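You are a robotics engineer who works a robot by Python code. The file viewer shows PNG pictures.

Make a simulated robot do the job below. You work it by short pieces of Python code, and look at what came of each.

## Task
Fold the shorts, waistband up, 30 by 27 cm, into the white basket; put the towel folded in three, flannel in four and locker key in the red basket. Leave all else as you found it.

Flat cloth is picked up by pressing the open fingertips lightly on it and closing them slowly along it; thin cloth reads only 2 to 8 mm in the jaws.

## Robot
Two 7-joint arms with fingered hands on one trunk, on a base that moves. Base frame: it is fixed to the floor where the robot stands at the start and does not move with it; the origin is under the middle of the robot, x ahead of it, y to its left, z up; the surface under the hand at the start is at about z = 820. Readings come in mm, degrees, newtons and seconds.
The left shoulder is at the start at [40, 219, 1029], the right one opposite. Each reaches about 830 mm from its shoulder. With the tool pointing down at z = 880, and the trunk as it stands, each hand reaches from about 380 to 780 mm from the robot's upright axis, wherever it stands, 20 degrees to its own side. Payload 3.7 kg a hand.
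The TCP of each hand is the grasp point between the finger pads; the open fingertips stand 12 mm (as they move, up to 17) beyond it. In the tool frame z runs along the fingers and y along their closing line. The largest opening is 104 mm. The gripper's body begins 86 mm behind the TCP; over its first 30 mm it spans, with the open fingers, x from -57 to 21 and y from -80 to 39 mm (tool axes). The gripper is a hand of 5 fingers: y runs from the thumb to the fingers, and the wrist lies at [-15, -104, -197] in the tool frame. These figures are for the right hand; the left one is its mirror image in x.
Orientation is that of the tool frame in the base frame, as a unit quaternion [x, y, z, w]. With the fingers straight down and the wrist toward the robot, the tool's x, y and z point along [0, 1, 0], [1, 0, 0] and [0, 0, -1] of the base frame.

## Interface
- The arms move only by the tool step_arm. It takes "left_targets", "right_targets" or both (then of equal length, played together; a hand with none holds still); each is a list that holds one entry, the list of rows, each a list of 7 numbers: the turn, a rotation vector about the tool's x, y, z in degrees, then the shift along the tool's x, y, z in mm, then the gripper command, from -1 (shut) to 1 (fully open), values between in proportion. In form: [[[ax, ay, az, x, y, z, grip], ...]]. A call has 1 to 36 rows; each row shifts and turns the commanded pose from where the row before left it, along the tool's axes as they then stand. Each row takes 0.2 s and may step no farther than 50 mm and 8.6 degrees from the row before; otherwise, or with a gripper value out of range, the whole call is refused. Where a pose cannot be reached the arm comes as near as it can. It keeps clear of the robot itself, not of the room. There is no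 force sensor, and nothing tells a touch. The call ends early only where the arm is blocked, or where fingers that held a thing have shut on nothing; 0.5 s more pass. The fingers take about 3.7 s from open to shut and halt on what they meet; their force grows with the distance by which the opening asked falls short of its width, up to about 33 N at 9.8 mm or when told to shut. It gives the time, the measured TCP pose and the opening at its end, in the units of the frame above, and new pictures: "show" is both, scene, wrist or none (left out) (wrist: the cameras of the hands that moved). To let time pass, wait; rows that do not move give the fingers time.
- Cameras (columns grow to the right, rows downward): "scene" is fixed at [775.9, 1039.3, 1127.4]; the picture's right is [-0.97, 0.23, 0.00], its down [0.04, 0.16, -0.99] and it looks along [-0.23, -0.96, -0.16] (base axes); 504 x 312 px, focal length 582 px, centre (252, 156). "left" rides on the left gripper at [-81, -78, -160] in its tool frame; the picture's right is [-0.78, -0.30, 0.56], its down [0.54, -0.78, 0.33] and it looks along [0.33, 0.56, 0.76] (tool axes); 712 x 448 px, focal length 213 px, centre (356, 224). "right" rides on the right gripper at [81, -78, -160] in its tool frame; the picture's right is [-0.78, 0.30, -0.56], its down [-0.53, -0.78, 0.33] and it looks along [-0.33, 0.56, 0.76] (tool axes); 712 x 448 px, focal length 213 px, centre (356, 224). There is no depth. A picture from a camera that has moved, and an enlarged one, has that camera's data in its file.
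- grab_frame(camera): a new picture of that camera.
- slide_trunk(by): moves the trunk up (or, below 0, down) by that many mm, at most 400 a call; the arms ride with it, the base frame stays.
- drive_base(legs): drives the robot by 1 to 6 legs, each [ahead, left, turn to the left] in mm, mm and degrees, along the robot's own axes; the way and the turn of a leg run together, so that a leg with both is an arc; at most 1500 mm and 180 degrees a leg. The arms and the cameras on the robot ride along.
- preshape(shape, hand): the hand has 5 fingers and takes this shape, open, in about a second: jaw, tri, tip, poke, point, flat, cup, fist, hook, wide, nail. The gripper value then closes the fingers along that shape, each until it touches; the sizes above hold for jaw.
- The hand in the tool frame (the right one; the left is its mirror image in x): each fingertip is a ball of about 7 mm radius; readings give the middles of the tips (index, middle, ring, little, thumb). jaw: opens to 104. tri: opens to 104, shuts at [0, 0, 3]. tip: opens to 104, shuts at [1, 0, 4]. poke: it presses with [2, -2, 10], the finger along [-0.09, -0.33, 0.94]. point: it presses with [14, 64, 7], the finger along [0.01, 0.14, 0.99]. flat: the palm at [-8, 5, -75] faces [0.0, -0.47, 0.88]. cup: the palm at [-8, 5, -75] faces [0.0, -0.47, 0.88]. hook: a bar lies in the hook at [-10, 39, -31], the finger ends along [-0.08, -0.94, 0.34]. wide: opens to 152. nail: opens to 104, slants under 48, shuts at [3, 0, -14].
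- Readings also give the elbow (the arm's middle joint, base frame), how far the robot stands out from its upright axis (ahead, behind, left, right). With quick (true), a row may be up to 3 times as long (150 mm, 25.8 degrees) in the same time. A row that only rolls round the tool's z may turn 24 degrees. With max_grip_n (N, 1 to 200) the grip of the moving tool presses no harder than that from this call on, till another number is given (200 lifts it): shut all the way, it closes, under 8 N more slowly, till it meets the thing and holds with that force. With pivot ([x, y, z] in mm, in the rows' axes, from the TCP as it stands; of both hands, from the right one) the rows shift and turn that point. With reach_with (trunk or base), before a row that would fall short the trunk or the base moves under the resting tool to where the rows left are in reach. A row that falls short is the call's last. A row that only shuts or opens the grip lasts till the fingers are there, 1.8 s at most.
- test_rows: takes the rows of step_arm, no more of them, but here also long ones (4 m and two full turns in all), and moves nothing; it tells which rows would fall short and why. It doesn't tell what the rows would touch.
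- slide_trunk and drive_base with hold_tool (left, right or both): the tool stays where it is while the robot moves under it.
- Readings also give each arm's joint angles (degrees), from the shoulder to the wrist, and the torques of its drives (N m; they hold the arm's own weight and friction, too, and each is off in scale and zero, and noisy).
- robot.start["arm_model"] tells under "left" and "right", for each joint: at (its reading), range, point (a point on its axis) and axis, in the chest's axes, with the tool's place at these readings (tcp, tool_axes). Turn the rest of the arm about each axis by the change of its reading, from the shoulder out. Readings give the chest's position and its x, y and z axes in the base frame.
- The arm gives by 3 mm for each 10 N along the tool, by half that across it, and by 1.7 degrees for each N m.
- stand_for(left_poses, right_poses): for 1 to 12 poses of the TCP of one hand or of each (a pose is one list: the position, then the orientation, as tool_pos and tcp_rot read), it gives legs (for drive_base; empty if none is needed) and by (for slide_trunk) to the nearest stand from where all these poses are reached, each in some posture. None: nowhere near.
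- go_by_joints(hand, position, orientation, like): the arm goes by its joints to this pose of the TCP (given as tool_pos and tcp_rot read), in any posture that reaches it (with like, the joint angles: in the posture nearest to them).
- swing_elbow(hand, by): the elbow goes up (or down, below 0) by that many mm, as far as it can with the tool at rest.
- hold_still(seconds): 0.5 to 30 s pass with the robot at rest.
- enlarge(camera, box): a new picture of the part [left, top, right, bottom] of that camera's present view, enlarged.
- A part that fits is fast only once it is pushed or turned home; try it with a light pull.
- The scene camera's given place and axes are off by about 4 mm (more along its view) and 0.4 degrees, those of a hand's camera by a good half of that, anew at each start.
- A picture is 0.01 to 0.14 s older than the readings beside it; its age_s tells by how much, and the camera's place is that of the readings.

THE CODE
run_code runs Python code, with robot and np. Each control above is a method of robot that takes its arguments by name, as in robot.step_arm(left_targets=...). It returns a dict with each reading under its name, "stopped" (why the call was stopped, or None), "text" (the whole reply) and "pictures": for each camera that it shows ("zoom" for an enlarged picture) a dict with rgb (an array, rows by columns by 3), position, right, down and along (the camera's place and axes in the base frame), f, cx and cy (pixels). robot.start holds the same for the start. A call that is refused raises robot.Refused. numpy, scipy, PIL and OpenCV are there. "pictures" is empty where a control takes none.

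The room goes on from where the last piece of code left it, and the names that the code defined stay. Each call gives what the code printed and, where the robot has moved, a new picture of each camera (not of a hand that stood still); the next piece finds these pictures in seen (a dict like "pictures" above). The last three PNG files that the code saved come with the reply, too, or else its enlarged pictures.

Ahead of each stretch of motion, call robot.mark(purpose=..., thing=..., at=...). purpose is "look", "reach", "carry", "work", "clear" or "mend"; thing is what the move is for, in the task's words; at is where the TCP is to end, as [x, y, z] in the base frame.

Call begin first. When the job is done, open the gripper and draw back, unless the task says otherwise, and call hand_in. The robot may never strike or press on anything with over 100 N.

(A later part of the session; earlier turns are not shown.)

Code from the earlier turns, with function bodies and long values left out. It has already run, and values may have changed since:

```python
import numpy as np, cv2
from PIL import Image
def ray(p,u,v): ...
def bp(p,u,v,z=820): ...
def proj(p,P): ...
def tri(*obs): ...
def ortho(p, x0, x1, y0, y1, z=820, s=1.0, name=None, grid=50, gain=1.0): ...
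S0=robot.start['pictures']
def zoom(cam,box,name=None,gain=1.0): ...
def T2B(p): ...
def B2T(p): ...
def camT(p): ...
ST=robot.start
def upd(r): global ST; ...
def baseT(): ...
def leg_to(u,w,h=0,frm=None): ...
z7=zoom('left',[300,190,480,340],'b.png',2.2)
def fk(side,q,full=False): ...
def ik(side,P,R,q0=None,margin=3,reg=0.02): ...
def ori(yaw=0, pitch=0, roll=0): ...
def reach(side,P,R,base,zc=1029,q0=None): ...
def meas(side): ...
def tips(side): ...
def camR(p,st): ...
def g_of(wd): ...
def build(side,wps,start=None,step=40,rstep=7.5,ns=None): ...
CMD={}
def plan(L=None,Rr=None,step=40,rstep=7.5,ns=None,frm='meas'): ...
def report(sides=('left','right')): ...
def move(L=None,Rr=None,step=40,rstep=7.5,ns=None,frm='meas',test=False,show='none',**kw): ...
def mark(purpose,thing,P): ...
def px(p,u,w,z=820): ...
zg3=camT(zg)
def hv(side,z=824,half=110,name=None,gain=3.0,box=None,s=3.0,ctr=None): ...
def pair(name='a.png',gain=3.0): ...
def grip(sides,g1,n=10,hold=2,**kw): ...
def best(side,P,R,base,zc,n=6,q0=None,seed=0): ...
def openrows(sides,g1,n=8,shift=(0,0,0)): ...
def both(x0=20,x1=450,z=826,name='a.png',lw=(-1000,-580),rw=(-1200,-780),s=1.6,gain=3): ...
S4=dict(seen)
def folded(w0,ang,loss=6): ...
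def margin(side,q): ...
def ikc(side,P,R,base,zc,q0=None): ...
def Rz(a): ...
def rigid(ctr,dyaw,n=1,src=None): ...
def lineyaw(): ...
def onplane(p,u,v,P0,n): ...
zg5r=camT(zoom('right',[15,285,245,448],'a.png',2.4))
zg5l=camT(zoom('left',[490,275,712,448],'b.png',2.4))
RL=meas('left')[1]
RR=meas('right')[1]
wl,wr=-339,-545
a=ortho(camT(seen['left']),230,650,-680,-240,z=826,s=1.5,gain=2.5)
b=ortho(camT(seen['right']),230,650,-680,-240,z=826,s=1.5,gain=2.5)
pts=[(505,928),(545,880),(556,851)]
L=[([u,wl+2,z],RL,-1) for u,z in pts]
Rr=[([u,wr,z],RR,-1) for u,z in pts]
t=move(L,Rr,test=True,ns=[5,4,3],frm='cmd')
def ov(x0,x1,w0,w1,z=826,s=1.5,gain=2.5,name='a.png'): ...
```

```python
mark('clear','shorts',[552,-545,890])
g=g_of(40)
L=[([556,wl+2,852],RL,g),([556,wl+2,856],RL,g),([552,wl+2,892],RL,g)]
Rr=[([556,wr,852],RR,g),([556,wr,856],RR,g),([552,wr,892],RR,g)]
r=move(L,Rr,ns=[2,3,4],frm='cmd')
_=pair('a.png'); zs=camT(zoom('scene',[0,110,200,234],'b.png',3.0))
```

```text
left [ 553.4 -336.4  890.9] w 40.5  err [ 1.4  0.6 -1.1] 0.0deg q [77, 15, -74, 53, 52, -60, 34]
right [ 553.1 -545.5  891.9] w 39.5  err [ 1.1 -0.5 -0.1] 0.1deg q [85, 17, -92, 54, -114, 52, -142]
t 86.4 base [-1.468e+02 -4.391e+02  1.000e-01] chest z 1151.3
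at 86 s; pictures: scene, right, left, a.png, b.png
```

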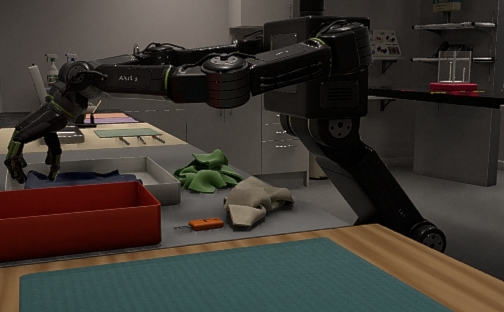

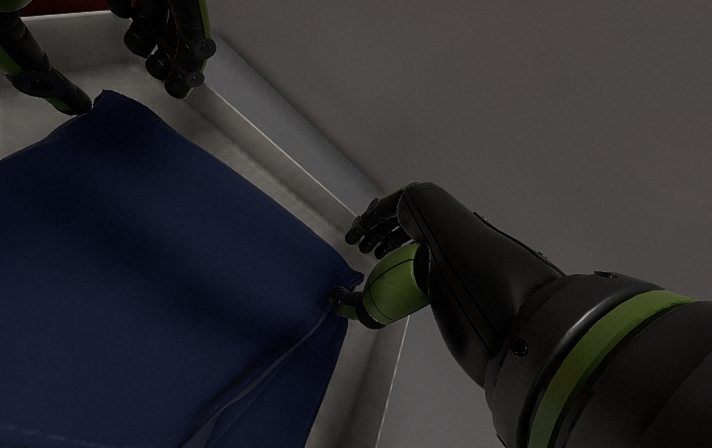

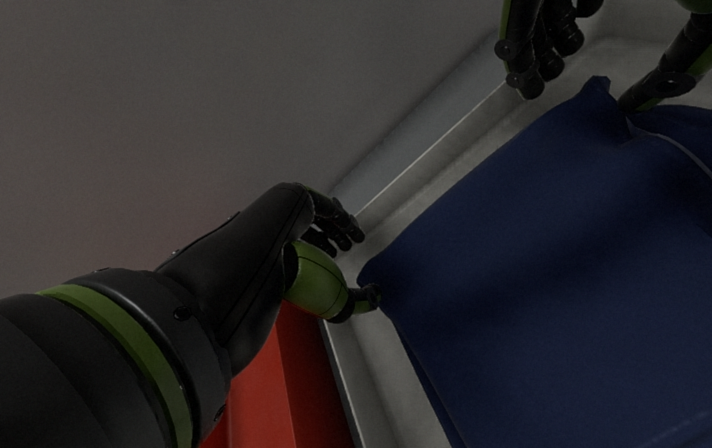

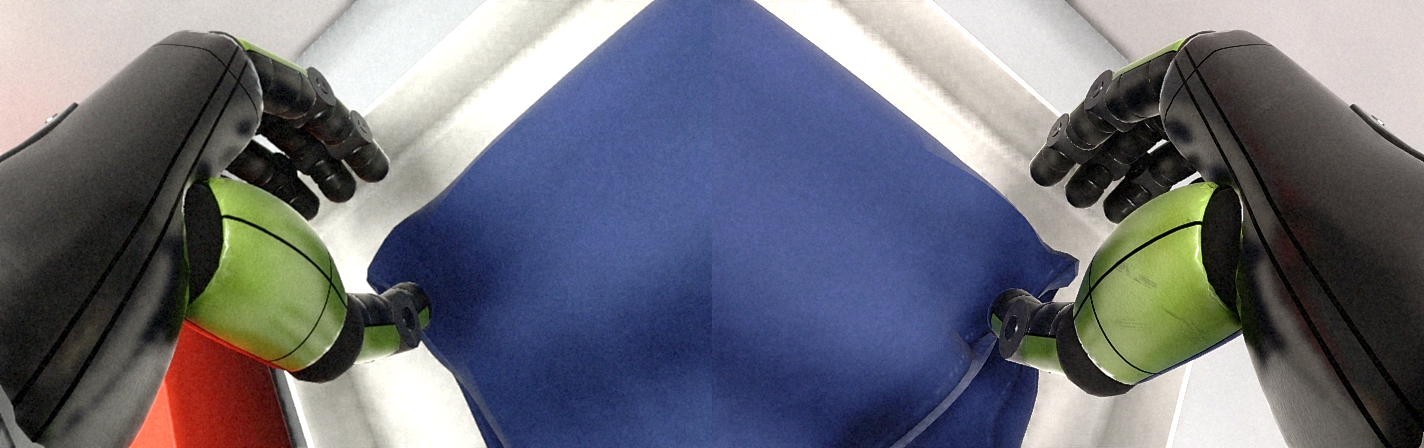

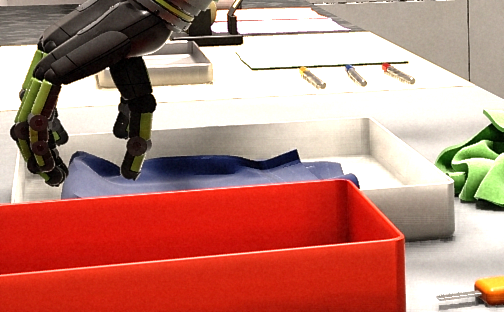

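```python
g=g_of(50)
L=[([520,-325,945],ori(-5),g),([400,-290,1000],ori(0),g)]
Rr=[([520,-555,945],ori(5),g),([400,-590,1000],ori(0),g)]
mark('reach','towel',[150,-480,900])
r=move(L,Rr,ns=[3,5],frm='cmd')
r=upd(robot.drive_base(legs=[leg_to(-340,-470,0)])); CMD.clear(); report()
S6=dict(seen)
ov(230,650,-680,-240,z=834)
```

```text
left [ 400.9 -289.  1000.3] w 49.8  err [0.9 1.  0.3] 0.1deg q [81, 39, -69, 104, 54, -88, 59]
right [ 401.  -591.2  999.7] w 49.5  err [ 1.  -1.2 -0.3] 0.2deg q [98, 42, -91, 104, -117, 76, -114]
t 89.1 base [-1.468e+02 -4.391e+02  1.000e-01] chest z 1150.6
left [ 206.4 -321.3 1000.6] w 49.8  q [81, 39, -69, 104, 54, -88, 59]
right [ 206.  -623.4 1000. ] w 49.5  q [98, 42, -91, 104, -117, 76, -114]
t 91.3 base [-3.391e+02 -4.669e+02  2.000e-01] chest z 1150.7
at 91 s; pictures: scene, right, left, a.png
```

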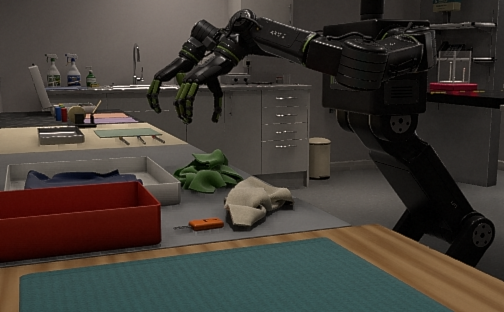

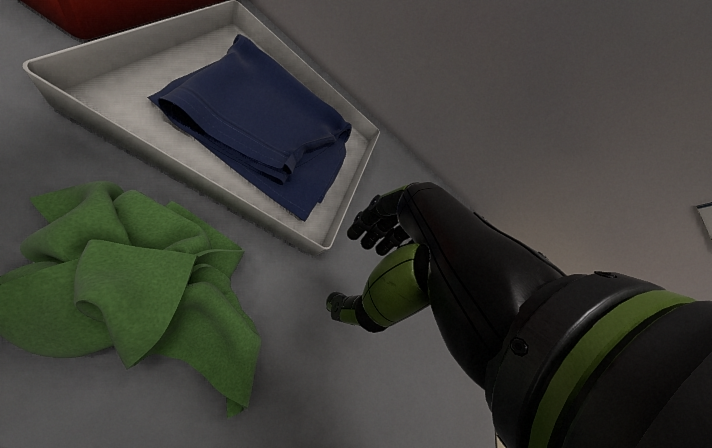

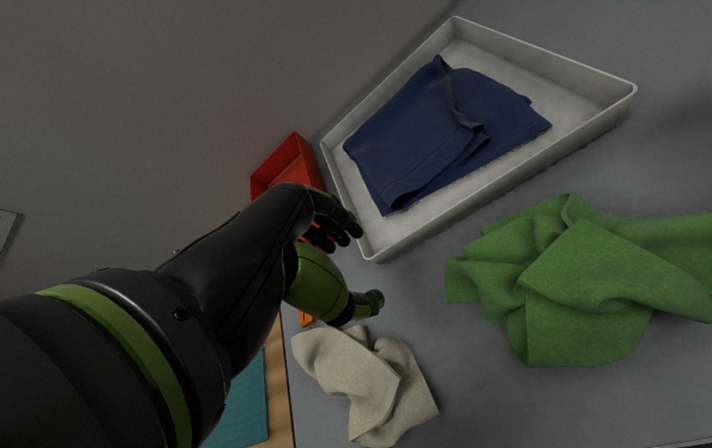

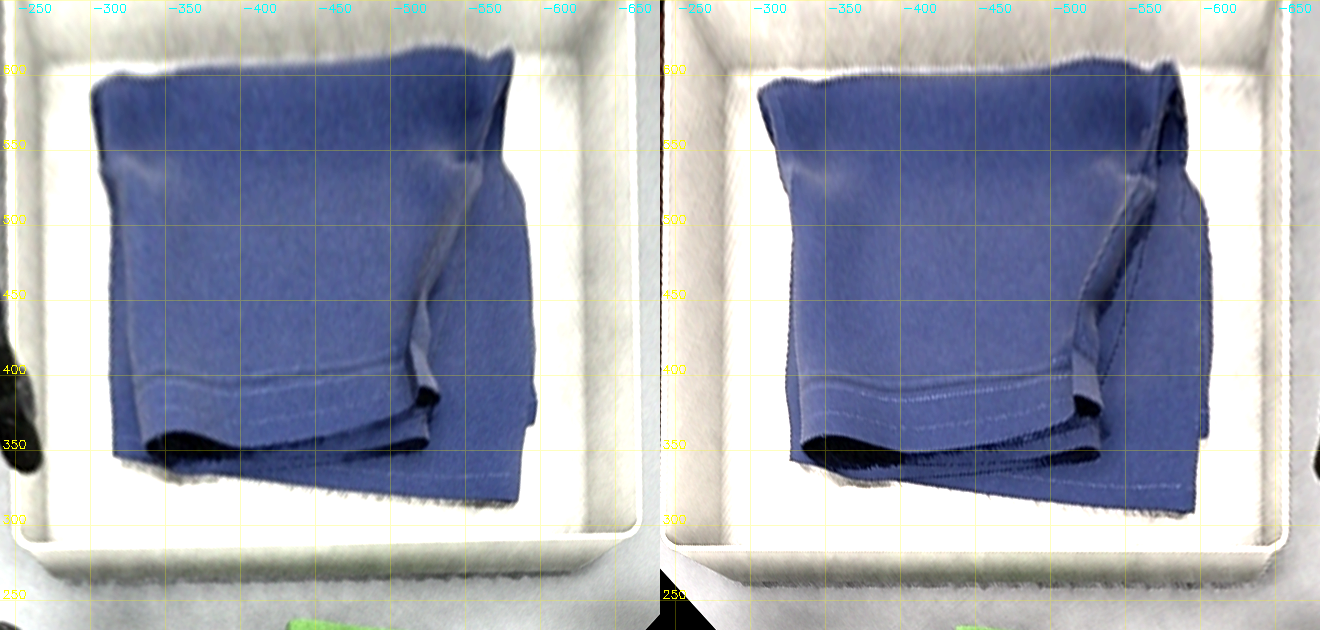

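```python
qr=camT(seen['right']); ql=camT(seen['left'])
C=[tri((qr,305,221),(ql,551,126)),tri((qr,148,97),(ql,383,216)),tri((qr,240,34),(ql,343,147)),tri((qr,351,124),(ql,439,55))]
for c in C: print(np.round(c[0]),c[1])
zr6=camT(zoom('right',[0,165,300,430],'a.png',2.3)); zl6=camT(zoom('left',[430,180,712,380],'b.png',2.3))
a=ortho(zr6,20,270,-680,-310,z=840,s=1.8,gain=2.3);b=ortho(zl6,20,270,-680,-310,z=840,s=1.8,gain=2.3)
Image.fromarray(np.hstack([b,a])).save('c.png')
print(zr6['rgb'].shape,zl6['rgb'].shape)
```

```text
[ 332. -601.  801.] [2.9, 2.9]
[ 360. -311.  812.] [1.1, 1.1]
[ 605. -298.  823.] [1.2, 1.2]
[ 605. -579.  838.] [0.1, 0.1]
(448, 712, 3) (448, 712, 3)
at 91 s; pictures: a.png, b.png, c.png
```

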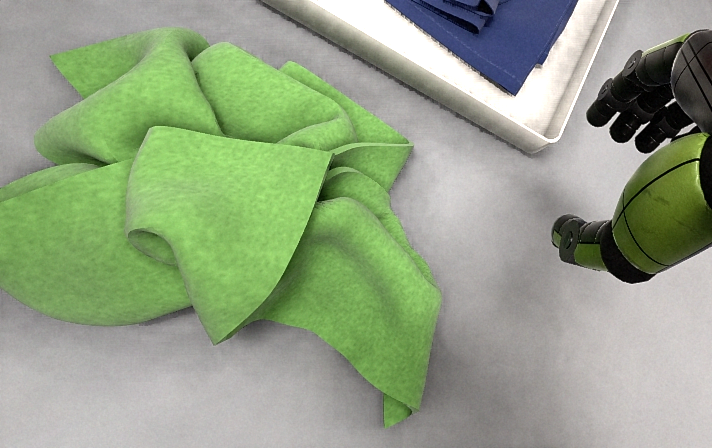

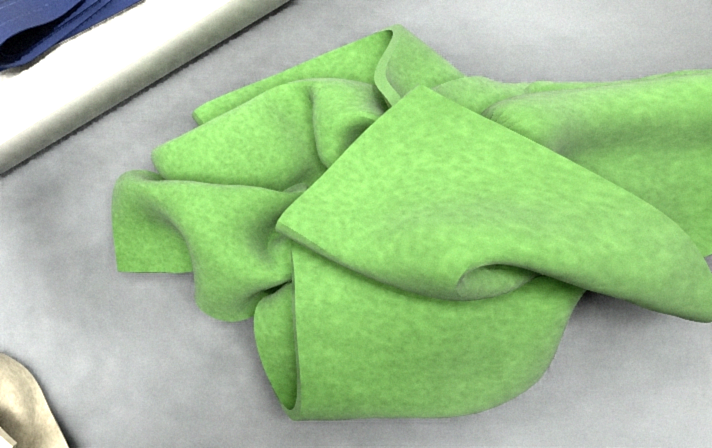

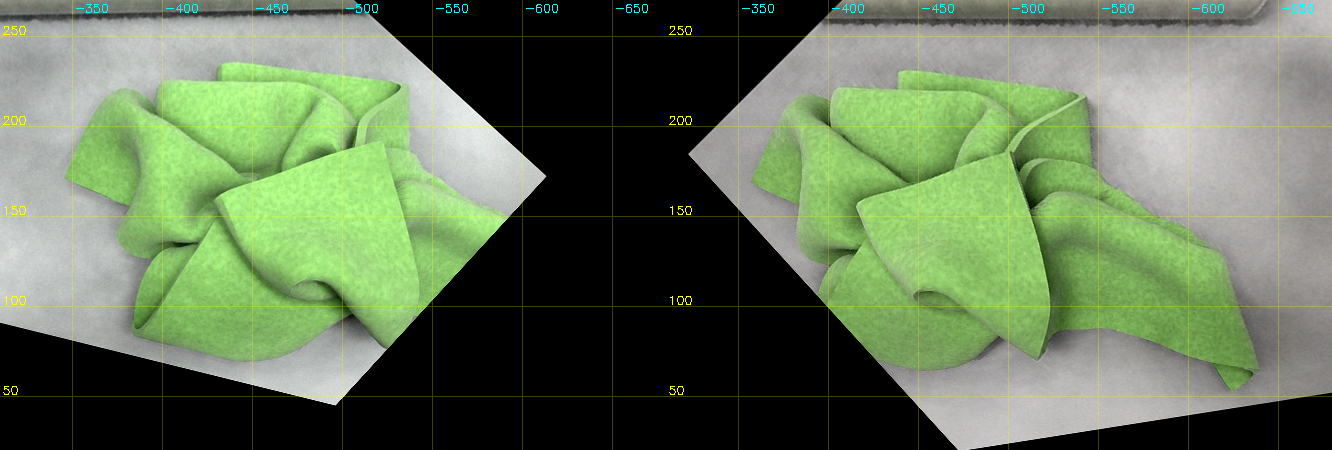

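```python
z7T=camT(z7)
def T(name,*o):
    X,e=tri(*o); print(name,np.round(X,1),e); return X
c3l=T('C3 left',(zg5l,475,125),(zl6,424,85),(zg3,266,220),(z7T,195,163))
c3r=T('C3 right',(zg5r,507,240),(zr6,331,152))
b3l=T('bend left',(zg5l,370,243),(zl6,277,226),(zg3,141,271))
c1l=T('C1 left',(zg5l,193,255),(zl6,118,271),(zg3,66,214))
c1r=T('C1 right',(zg5r,226,95),(zr6,50,55))
zs6=camT(zoom('scene',[165,135,255,200],'a.png',2.2)); print(zs6['rgb'].shape)
for X in (c3l,b3l,c1l): print(np.round(proj(zs6,X)[0]))
zc4=camT(zoom('right',[170,330,290,430],'b.png',2.3))
zc3=camT(zoom('right',[140,210,260,300],'c.png',2.3))
```

```text
C3 left [ 179.  -503.1  893.4] [2.0, 1.7, 1.4, 2.6]
C3 right [ 175.6 -507.2  897.6] [0.1, 0.1]
bend left [ 154.9 -428.7  881.7] [1.8, 2.5, 1.1]
C1 left [ 172.  -345.1  826.8] [0.8, 2.1, 1.7]
C1 right [ 170.2 -350.7  831. ] [0.9, 0.9]
(312, 504, 3)
[164.  86.]
[249. 128.]
[266. 270.]
at 91 s; pictures: a.png, b.png, c.png
```

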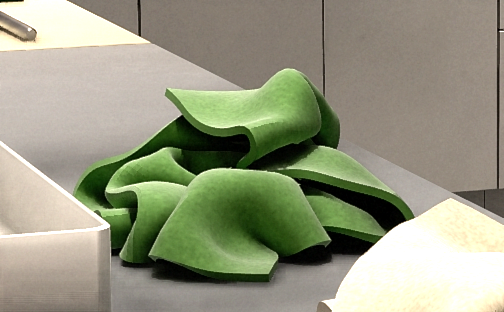

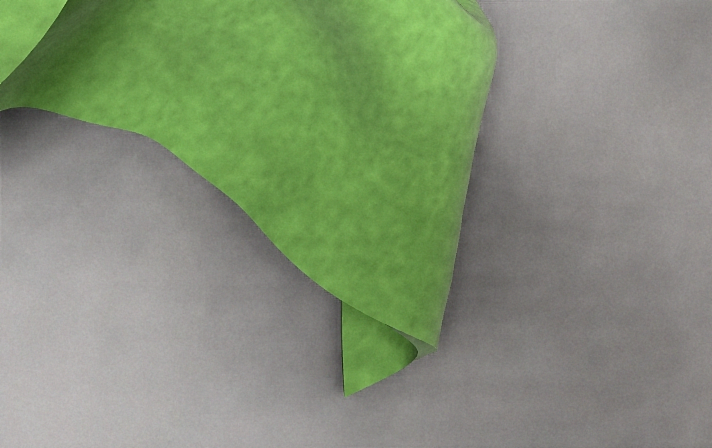

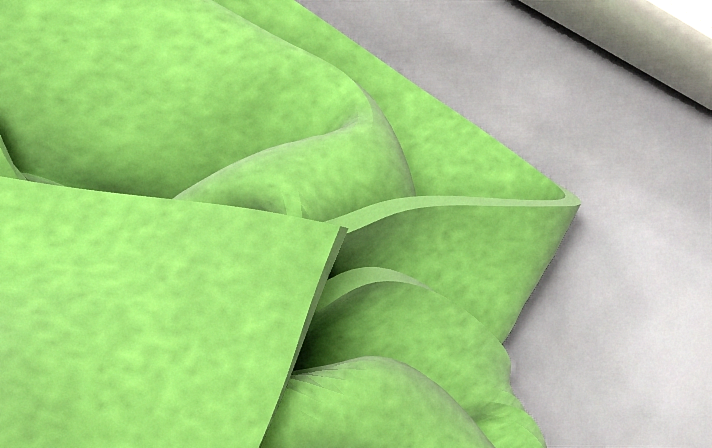

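```python
T('C4 tip',(zc4,345,396),(z7T,543,295)); print(bp(zc4,345,396,826),bp(z7T,543,295,826))
T('loop end',(zc4,437,347),(z7T,553,258))
T('C3 same pair',(zr6,331,152),(z7T,195,163))
e_r=[(437,347),(342,300),(290,262),(240,203),(150,137),(80,120),(20,107)]
e_l=np.array([(553,258),(530,253),(490,263),(440,277),(385,289),(345,303),(315,325),(297,335)],float)
el=np.vstack([np.linspace(e_l[i],e_l[i+1],20) for i in range(len(e_l)-1)])
off=bp(zc4,345,396,826)-bp(z7T,543,295,826); z7c=dict(z7T); z7c['position']=z7T['position']+off
for uv in e_r:
    res=[tri((zc4,*uv),(z7c,*p)) for p in el]; k=int(np.argmin([r[1][0] for r in res])); print(uv,np.round(res[k][0]),res[k][1], [np.round(bp(zc4,*uv,z)[:2]) for z in (830,850)])
# ray from S0 right camera
zz=camT(S0['right']); Image.fromarray(np.clip(cv2.resize(S0['right']['rgb'][280:360,380:480],None,fx=6,fy=6,interpolation=cv2.INTER_CUBIC)*2.5,0,255).astype(np.uint8)).save('a.png')
Image.fromarray(np.clip(cv2.resize(S4['left']['rgb'][280:360,250:350],None,fx=6,fy=6,interpolation=cv2.INTER_CUBIC)*2.5,0,255).astype(np.uint8)).save('b.png')
```

```text
C4 tip [  52.5 -624.4  838.5] [0.2, 0.2]
[  49.45978237 -627.43381857  826.        ] [  54.66841884 -622.95369114  826.        ]
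loop end [  64.9 -637.7  843.4] [1.3, 1.3]
C3 same pair [ 174.1 -506.3  899.5] [1.6, 1.6]
(437, 347) [  62. -641.  831.] [1.5, 1.5] [array([  63., -643.]), array([  67., -637.])]
(342, 300) [  69. -613.  841.] [0.1, 0.1] [array([  67., -615.]), array([  71., -611.])]
(290, 262) [  73. -598.  837.] [0.0, 0.0] [array([  72., -599.]), array([  75., -596.])]
(240, 203) [  78. -582.  821.] [0.2, 0.2] [array([  80., -581.]), array([  83., -579.])]
(150, 137) [  85. -556.  817.] [0.2, 0.2] [array([  87., -555.]), array([  89., -554.])]
(80, 120) [  85. -540.  826.] [0.2, 0.2] [array([  86., -540.]), array([  89., -540.])]
(20, 107) [  85. -527.  827.] [0.2, 0.2] [array([  85., -527.]), array([  88., -528.])]
at 91 s; pictures: a.png, b.png
```

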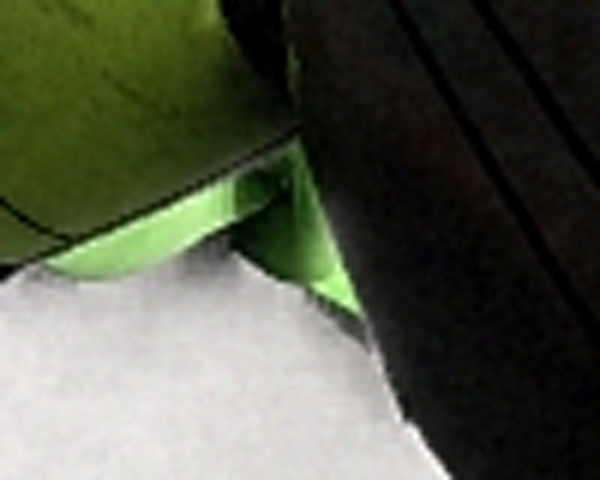

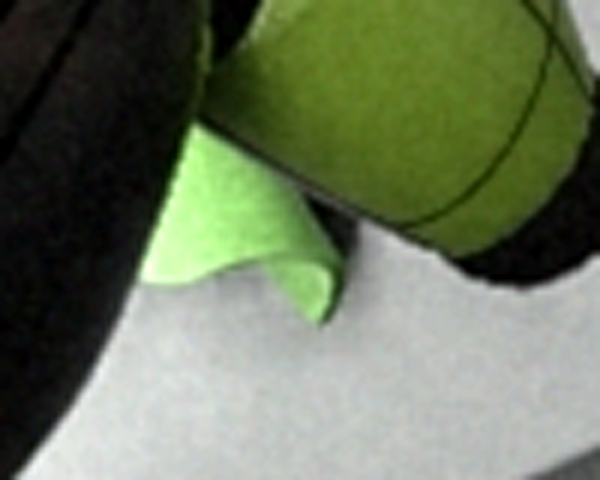

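```python
def tcp_from(tip,R,o,which):
    loc=np.array([0,o/2+7,4.]) if which=='f' else np.array([0,-(o/2+8),3.])
    return np.array(tip,float)-R@loc
RL=ori(8,-28); RR=ori(-12,20); o=48; g=g_of(o)
PL=tcp_from([183,-477,874],RL,o,'f'); PR=tcp_from([59,-599,830],RR,o,'t'); print(PL,PR)
L=[(PL+[8,20,70],RL,g),(PL+[3,0,32],RL,g)]
Rr=[(PR+[5,-5,75],RR,g),(PR+[-3,0,35],RR,g)]
t=move(L,Rr,test=True,ns=[7,3])
```

```text
[ 157.75461176 -480.54800794  892.08540882] [  87.40942009 -605.03860865  843.76372245]
10 rows: every row is in reach
left fingertips at the last pose, as now bent (base frame): [[597.0, -399.0, 904.0], [593.0, -382.0, 904.0], [590.0, -366.0, 906.0], [594.0, -349.0, 917.0], [541.0, -408.0, 935.0]]
right fingertips at the last pose, as now bent (base frame): [[543.0, -530.0, 885.0], [541.0, -546.0, 885.0], [539.0, -563.0, 889.0], [536.0, -578.0, 901.0], [481.0, -531.0, 864.0]]
at 91 s; pictures: scene
```

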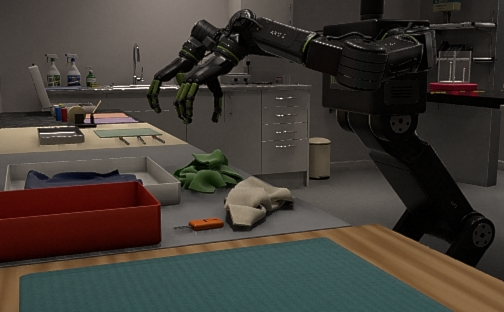

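```python
print('cams',PL+RL@[-81,-78,-160],PR+RR@[81,-78,-160],'wrists',PL+RL@[15,-104,-197],PR+RR@[-15,-104,-197])
mark('reach','towel',PL)
r=move(L,Rr,ns=[7,3])
za,zb=pair('a.png',2.2)
zs=camT(zoom('scene',[165,125,265,200],'b.png',2.2))
print(np.round(tips('left')),np.round(tips('right')))
```

```text
cams [ 175.21238959 -559.89051064 1069.97580557] [ -20.9714526  -499.19195482  967.4369706 ] wrists [ 156.31994672 -465.60222337 1114.85112714] [ -77.20729382 -585.38335487  993.31307384]
left [ 161.6 -481.   922.5] w 48.8  err [ 0.9 -0.4 -1.6] 0.3deg q [81, 10, -76, 76, 69, -97, 71]
right [  85.1 -605.5  878.6] w 48.8  err [ 0.7 -0.5 -0.2] 0.1deg q [89, 34, -119, 135, -162, 100, -59]
t 94.2 base [-3.39e+02 -4.67e+02  2.00e-01] chest z 1148.7
[[ 188. -483.  905.]
 [ 186. -466.  904.]
 [ 185. -449.  908.]
 [ 191. -433.  917.]
 [ 133. -485.  935.]] [[ 117. -605.  885.]
 [ 114. -623.  886.]
 [ 107. -639.  890.]
 [ 103. -654.  901.]
 [  57. -600.  865.]]
at 94 s; pictures: scene, right, left, a.png, b.png
```

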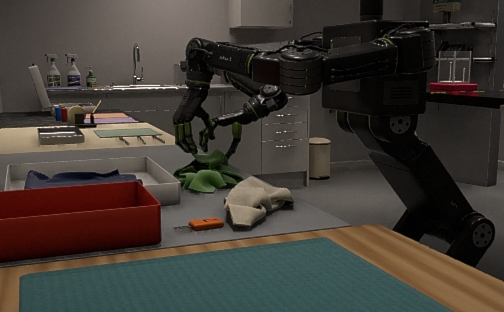

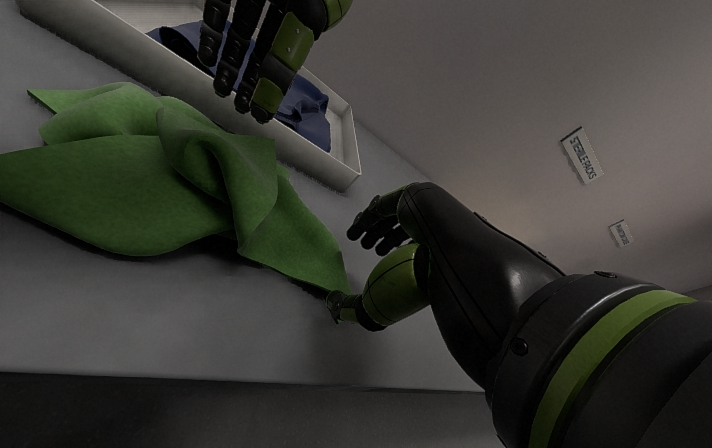

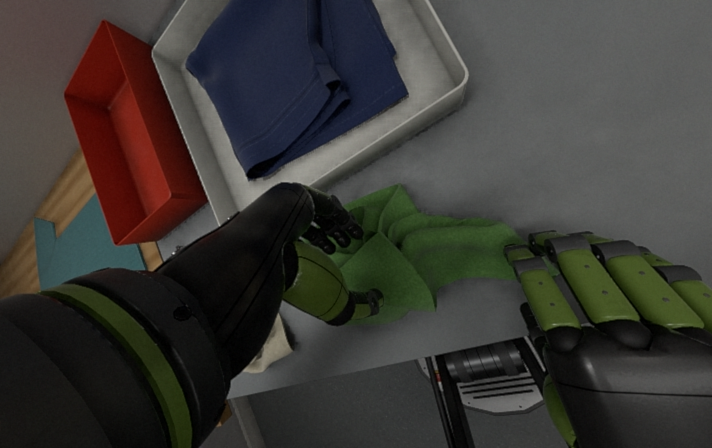

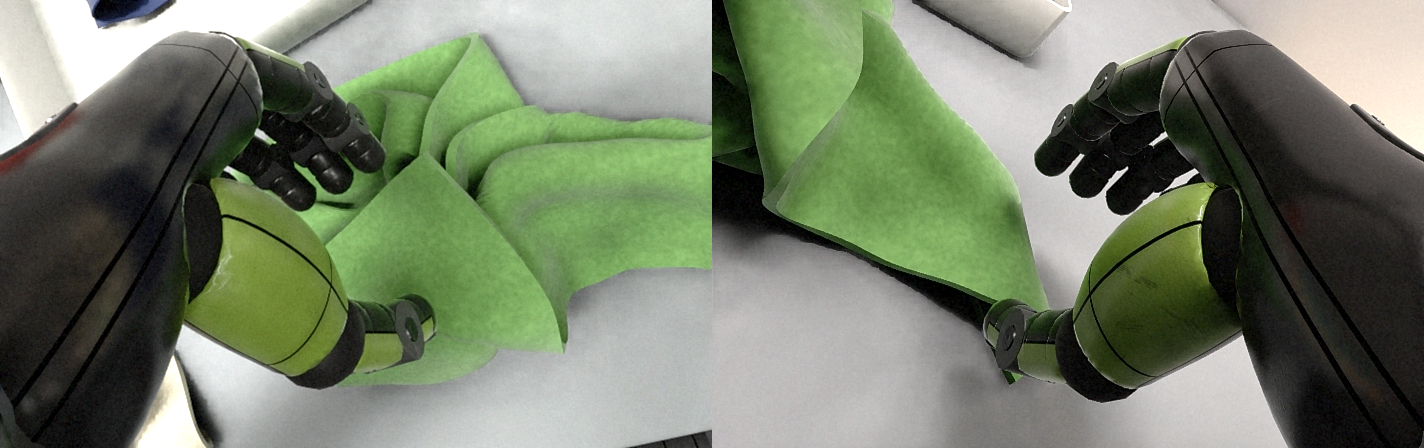

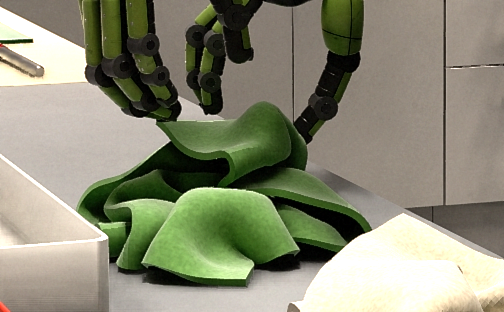

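```python
X=T('C3',(za,426,152),(zl6,424,85),(z7T,195,163),(zg5l,475,125)); print('at z 893',bp(za,426,152,893), bp(za,370,203,884))
print('scene proj tip',proj(zs,X)[0],'fingers',np.round(proj(zs,tips('left'))[0]))
print('cam proj fingers',np.round(proj(za,tips('left'))[0]),np.round(proj(zb,tips('right'))[0]))
e_n=np.array([(60,208),(90,225),(150,252),(210,272),(280,300)],float); en=np.vstack([np.linspace(e_n[i],e_n[i+1],20) for i in range(len(e_n)-1)])
for uv in e_r[1:]:
    res=[tri((zc4,*uv),(zb,*p)) for p in en]; k=int(np.argmin([r[1][0] for r in res])); print(uv,np.round(res[k][0]),res[k][1])
```

```text
C3 [ 180.2 -502.8  893. ] [1.7, 0.6, 3.2, 1.9]
at z 893 [ 181.81281253 -502.75014615  893.        ] [ 171.67093104 -467.47905427  884.        ]
scene proj tip [153.67152473 117.07064744] fingers [[150. 103.]
 [161. 109.]
 [168. 107.]
 [166.  95.]
 [236.  50.]]
cam proj fingers [[368. 161.]
 [336. 182.]
 [299. 200.]
 [251. 205.]
 [408. 321.]] [[341. 156.]
 [376. 178.]
 [414. 198.]
 [461. 204.]
 [302. 317.]]
(342, 300) [  72. -608.  845.] [4.0, 4.0]
(290, 262) [  74. -596.  845.] [0.3, 0.3]
(240, 203) [  81. -581.  838.] [0.3, 0.3]
(150, 137) [  87. -555.  830.] [0.3, 0.3]
(80, 120) [  87. -540.  834.] [0.3, 0.3]
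(20, 107) [  86. -528.  838.] [0.0, 0.0]
at 94 s; pictures: none, as the robot has not moved
```

```python
PL=PL+[3,0,0]; PR=PR+[0,0,0.5]
r=move([(PL,RL,g)],[(PR,RR,g)],ns=[4],frm='cmd')
za,zb=pair('a.png',2.2)
zs=camT(zoom('scene',[165,125,265,200],'b.png',2.2))
```

```text
left [ 161.6 -480.6  890.3] w 48.8  err [ 0.8 -0.  -1.8] 0.3deg q [77, 10, -78, 75, 66, -93, 70]
right [  88.1 -604.6  844.9] w 48.5  err [0.7 0.4 0.6] 0.2deg q [90, 29, -128, 131, -164, 97, -50]
t 95.5 base [-3.390e+02 -4.669e+02  2.000e-01] chest z 1152.8
at 95 s; pictures: scene, right, left, a.png, b.png
```

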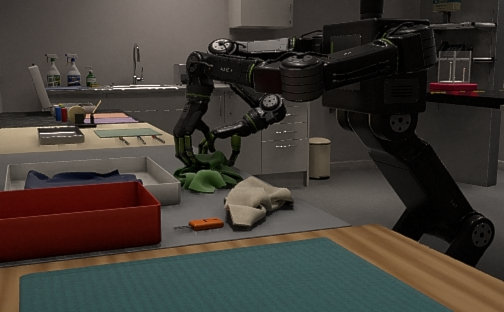

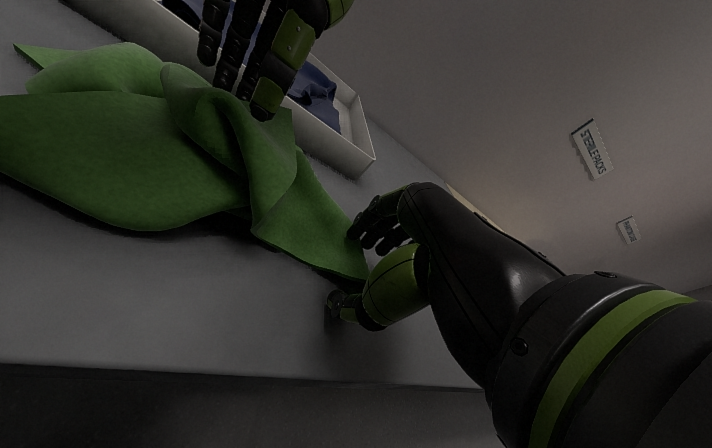

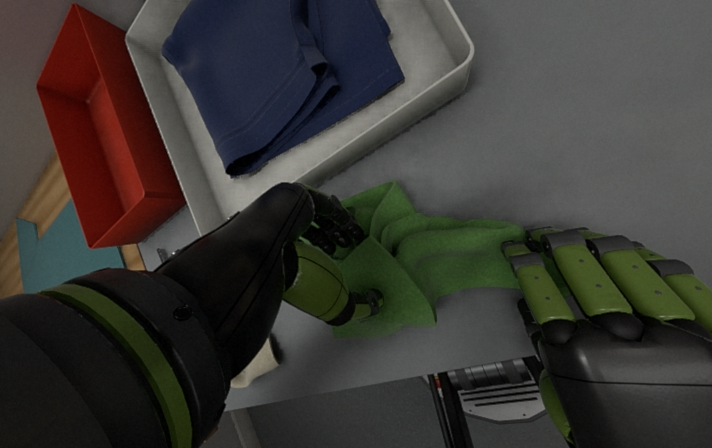

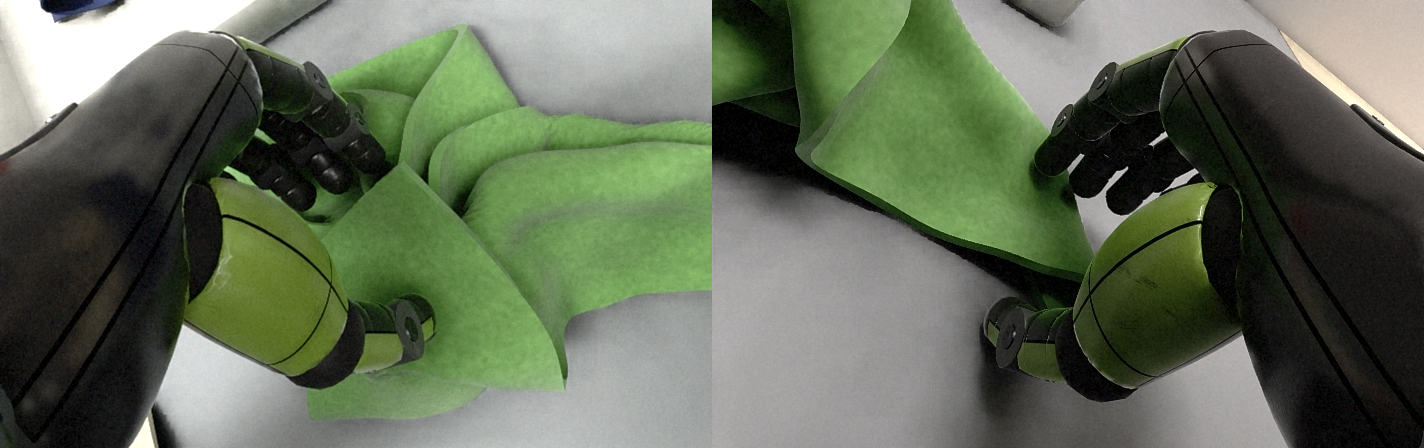

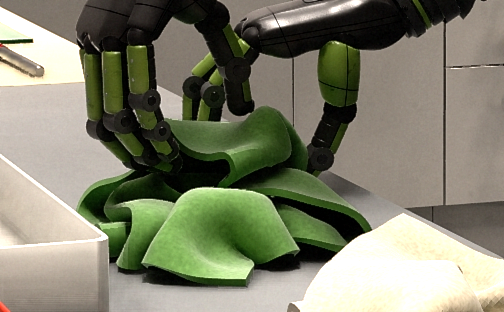

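```python
PL2=PL+[-13,-1,2]; PR2=PR+[11,-2,0]
mark('reach','towel',PL2)
r=move([(PL2,RL,g_of(16)),(PL2,RL,-1),(PL2,RL,-1)],[(PR2,RR,g_of(16)),(PR2,RR,-1),(PR2,RR,-1)],ns=[6,1,1],frm='cmd')
print(ST['left_fingertips'],ST['right_fingertips'])
za,zb=pair('a.png',2.2)
zs=camT(zoom('scene',[165,125,265,200],'b.png',2.2))
```

```text
left [ 148.9 -481.8  892.7] w 3.2  err [ 1.1 -0.3 -1.4] 0.3deg q [77, 11, -78, 79, 66, -94, 73]
right [  99.5 -606.8  843.7] w 4.5  err [ 1.1  0.2 -0.6] 0.2deg q [91, 30, -128, 129, -164, 94, -51]
t 98.1 base [-3.390e+02 -4.669e+02  2.000e-01] chest z 1152.7
[[-6.9, 8.3, 4.4], [11.2, 6.9, 1.8], [27.7, 4.8, -1.0], [43.4, 8.1, -11.9], [-2.1, -0.5, -0.8]] [[5.3, 10.5, 4.6], [-12.1, 6.5, 2.3], [-28.7, 6.3, 0.4], [-43.2, 7.0, -12.3], [0.4, 0.9, -2.1]]
at 98 s; pictures: scene, right, left, a.png, b.png
```

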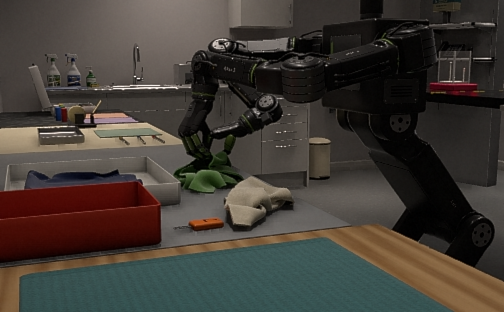

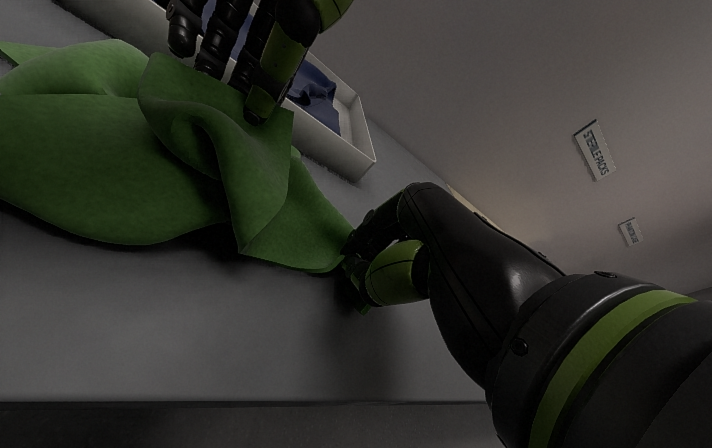

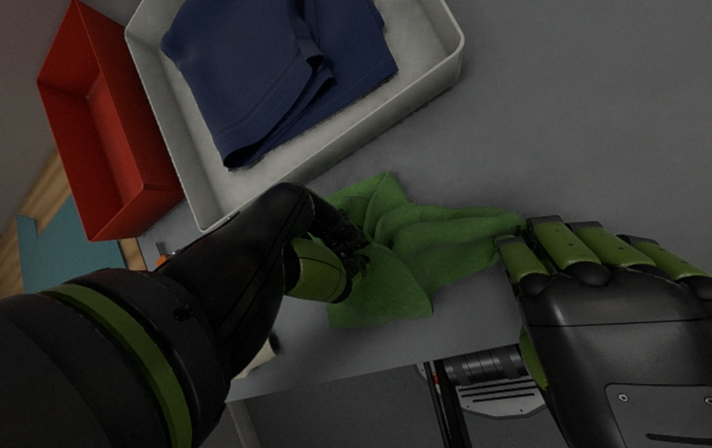

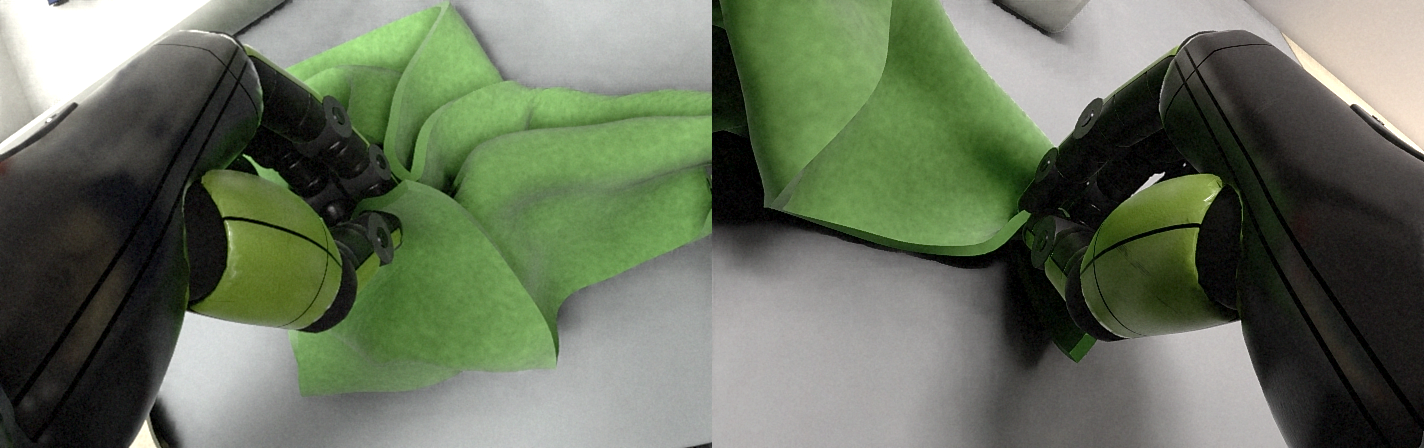

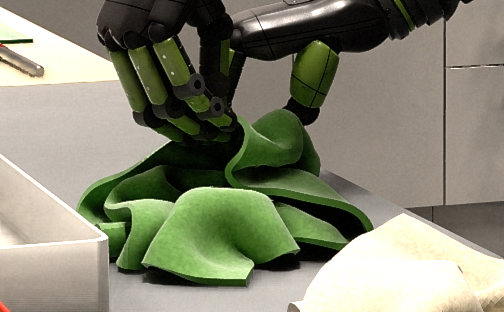

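```python
L=[([148,-470,945],ori(0,-18),-1),([135,-455,1030],ori(-10,-2),-1),([135,-452,1130],ori(-16,12),-1)]
Rr=[([103,-612,895],ori(-4,16),-1),([125,-625,1015],ori(8,12),-1),([135,-628,1130],ori(16,12),-1)]
t=move(L,Rr,test=True,ns=[3,5,5],frm='cmd')
if 'fall short' not in t:
    mark('work','towel',[135,-540,1330])
    r=move(L,Rr,ns=[3,5,5],frm='cmd')
    zs=camT(zoom('scene',[120,20,380,210],'b.png',2.0))
```

```text
13 rows: every row is in reach
left fingertips at the last pose, as now bent (base frame): [[549.0, -384.0, 1127.0], [549.0, -366.0, 1128.0], [549.0, -349.0, 1130.0], [550.0, -334.0, 1142.0], [539.0, -378.0, 1129.0]]
right fingertips at the last pose, as now bent (base frame): [[571.0, -540.0, 1128.0], [575.0, -557.0, 1129.0], [579.0, -573.0, 1131.0], [585.0, -586.0, 1143.0], [564.0, -548.0, 1131.0]]
left [ 136.1 -453.1 1129.4] w 2.0  err [ 1.1 -1.1 -0.6] 0.1deg q [96, 26, -66, 114, 59, -94, 65]
right [ 135.8 -627.7 1129.4] w 2.0  err [ 0.8  0.3 -0.6] 0.4deg q [139, 52, -117, 121, -100, 56, -121]
t 101.5 base [-3.39e+02 -4.67e+02  2.00e-01] chest z 1150.8
at 102 s; pictures: scene, right, left, b.png
```

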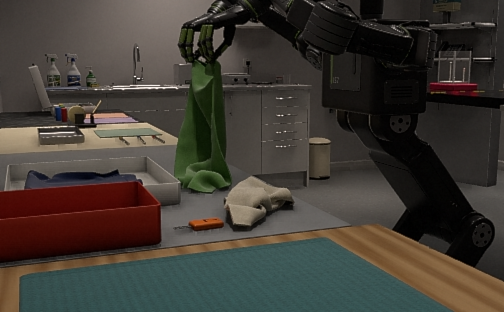

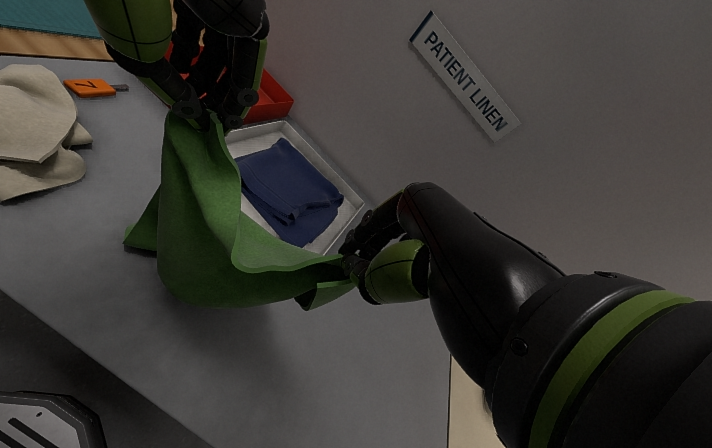

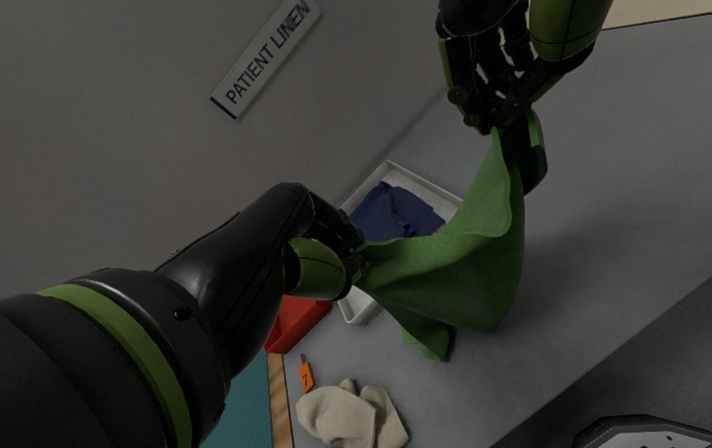

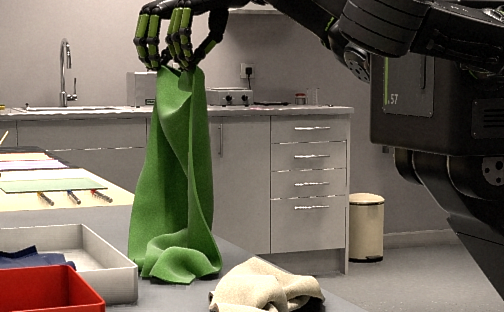

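```python
a=camT(zoom('right',[140,90,400,330],'a.png',2.2)); b=camT(zoom('left',[330,90,590,340],'b.png',2.2))
qr=camT(seen['right']); ql=camT(seen['left'])
er=np.array([(217,118),(228,150),(241,185),(238,230),(232,258),(250,270),(290,268),(320,258),(345,255)],float)
el=np.array([(365,243),(400,240),(440,230),(470,233),(503,235),(511,215),(507,180),(500,150),(494,130)],float)
ed=np.vstack([np.linspace(el[i],el[i+1],15) for i in range(len(el)-1)])
for i,uv in enumerate(er):
    lo=max(0,(i-2)*15);hi=min(len(ed),(i+2)*15)
    res=[tri((qr,*uv),(ql,*p)) for p in ed[lo:hi]]; k=int(np.argmin([r[1][0] for r in res])); print(uv,np.round(res[k][0]),res[k][1], np.round(tri((qr,*uv),(ql,*el[i]))[0]))
print(ST['right_elbow'],ST['left_elbow'])
```

```text
[217. 118.] [ 131. -474. 1145.] [0.3, 0.3] [ 134. -472. 1143.]
[228. 150.] [ 135. -487. 1124.] [0.2, 0.2] [ 123. -494. 1134.]
[241. 185.] [ 137. -507. 1099.] [0.3, 0.3] [ 109. -521. 1129.]
[238. 230.] [ 103. -539. 1097.] [0.1, 0.1] [ 105. -539. 1095.]
[232. 258.] [  88. -553. 1089.] [1.1, 1.1] [  88. -553. 1089.]
[250. 270.] [ 109. -567. 1045.] [0.2, 0.2] [  92. -569. 1090.]
[290. 268.] [ 120. -593. 1079.] [0.1, 0.1] [ 114. -592. 1096.]
[320. 258.] [ 133. -606. 1107.] [0.3, 0.3] [ 131. -605. 1112.]
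[345. 255.] [ 154. -624. 1110.] [0.1, 0.1] [ 154. -623. 1112.]
[314.1, -888.0, 1302.1] [351.0, -72.0, 1189.0]
at 103 s; pictures: a.png, b.png
```

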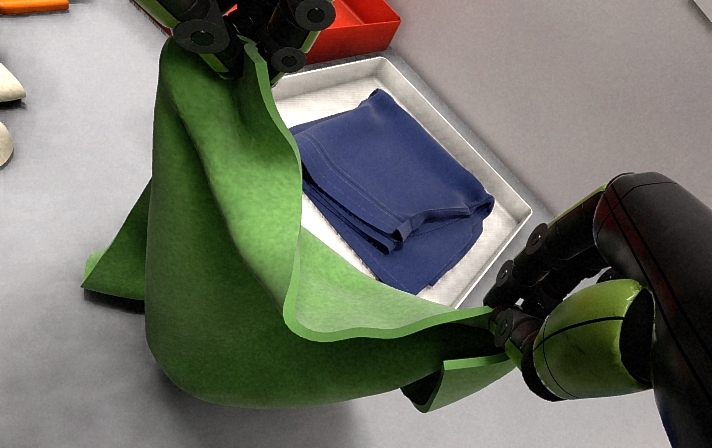

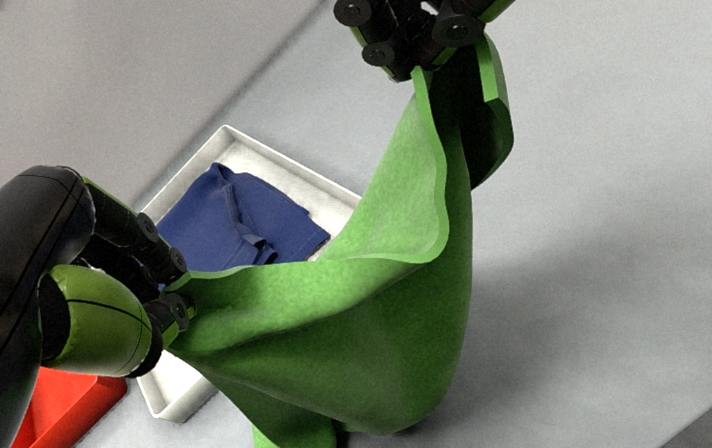

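```python
r=upd(robot.slide_trunk(by=78)); CMD.clear(); report()
RL=ori(-10,28,-30); RR=ori(12,30,0); print(RL[:,2],RR[:,2])
L=[([135,-443,1345],RL,-1)]
Rr=[([135,-637,1345],RR,-1)]
t=move(L,Rr,test=True,ns=[8])
print(ikc('right',Rr[0][0],RR,baseT(),1229),ikc('left',L[0][0],RL,baseT(),1229))
```

```text
left [ 135.8 -452.9 1205.6] w 2.0  q [96, 27, -67, 114, 59, -93, 65]
right [ 135.2 -627.8 1206.4] w 2.0  q [139, 52, -117, 122, -100, 56, -121]
t 104.0 base [-3.390e+02 -4.669e+02  2.000e-01] chest z 1229.8
[ 0.31357343 -0.56300476 -0.76465505] [ 0.4890738   0.10395585 -0.8660254 ]
8 rows: every row is in reach
left fingertips at the last pose, as now bent (base frame): [[547.0, -375.0, 1350.0], [548.0, -357.0, 1342.0], [549.0, -342.0, 1335.0], [550.0, -323.0, 1338.0], [539.0, -368.0, 1347.0]]
right fingertips at the last pose, as now bent (base frame): [[572.0, -547.0, 1348.0], [574.0, -565.0, 1348.0], [577.0, -583.0, 1348.0], [578.0, -598.0, 1359.0], [564.0, -555.0, 1348.0]]
err 0 mg 25 q [107, 53, -59, 119, -113, 85, -127] elbow z 1301 err 0 mg 29 q [90, 33, -45, 115, 61, -78, 68] elbow z 1246
at 105 s; pictures: scene, right, left
```

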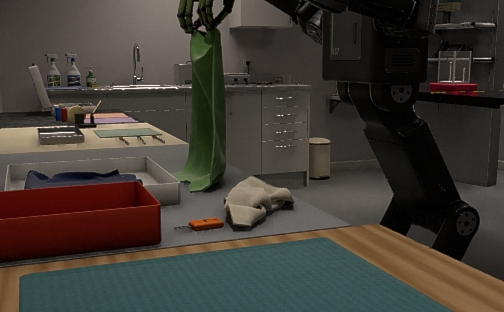

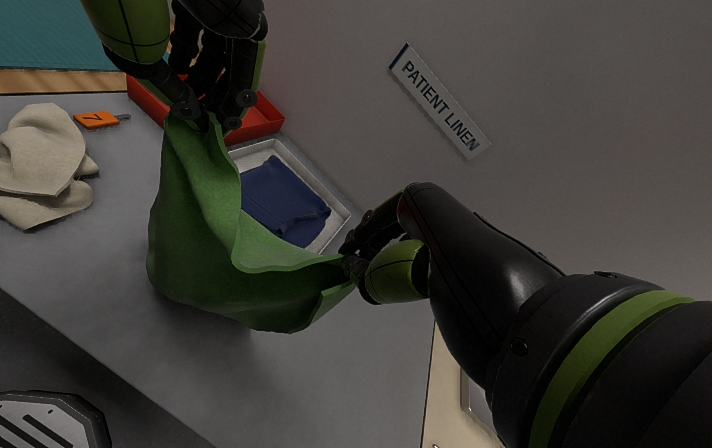

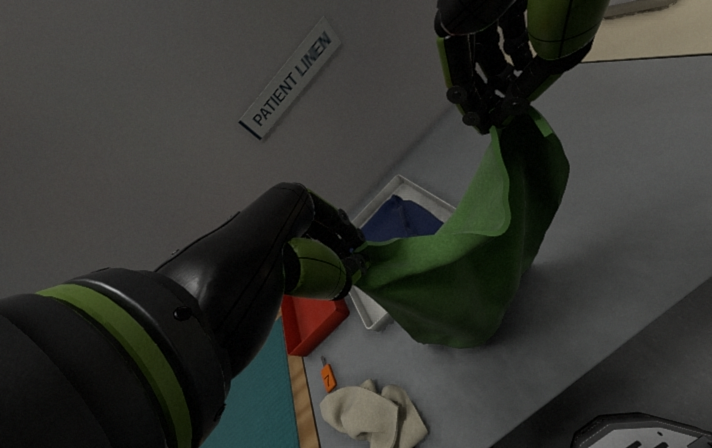

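```python
r=move(L,Rr,ns=[8])
a=camT(zoom('right',[100,60,420,340],'a.png',2.2)); b=camT(zoom('left',[300,60,640,380],'b.png',2.2))
zs=camT(zoom('scene',[60,0,380,210],'c.png',2.0))
```

```text
left [ 134.6 -443.5 1345.1] w 1.8  err [-0.4 -0.5  0.1] 0.4deg q [94, 36, -49, 115, 64, -76, 69]
right [ 135.6 -635.9 1346.3] w 1.8  err [0.6 1.1 1.3] 0.6deg q [149, 54, -110, 118, -102, 60, -119]
t 108.7 base [-3.390e+02 -4.669e+02  2.000e-01] chest z 1228.9
at 111 s; pictures: scene, right, left, a.png, b.png, c.png
```

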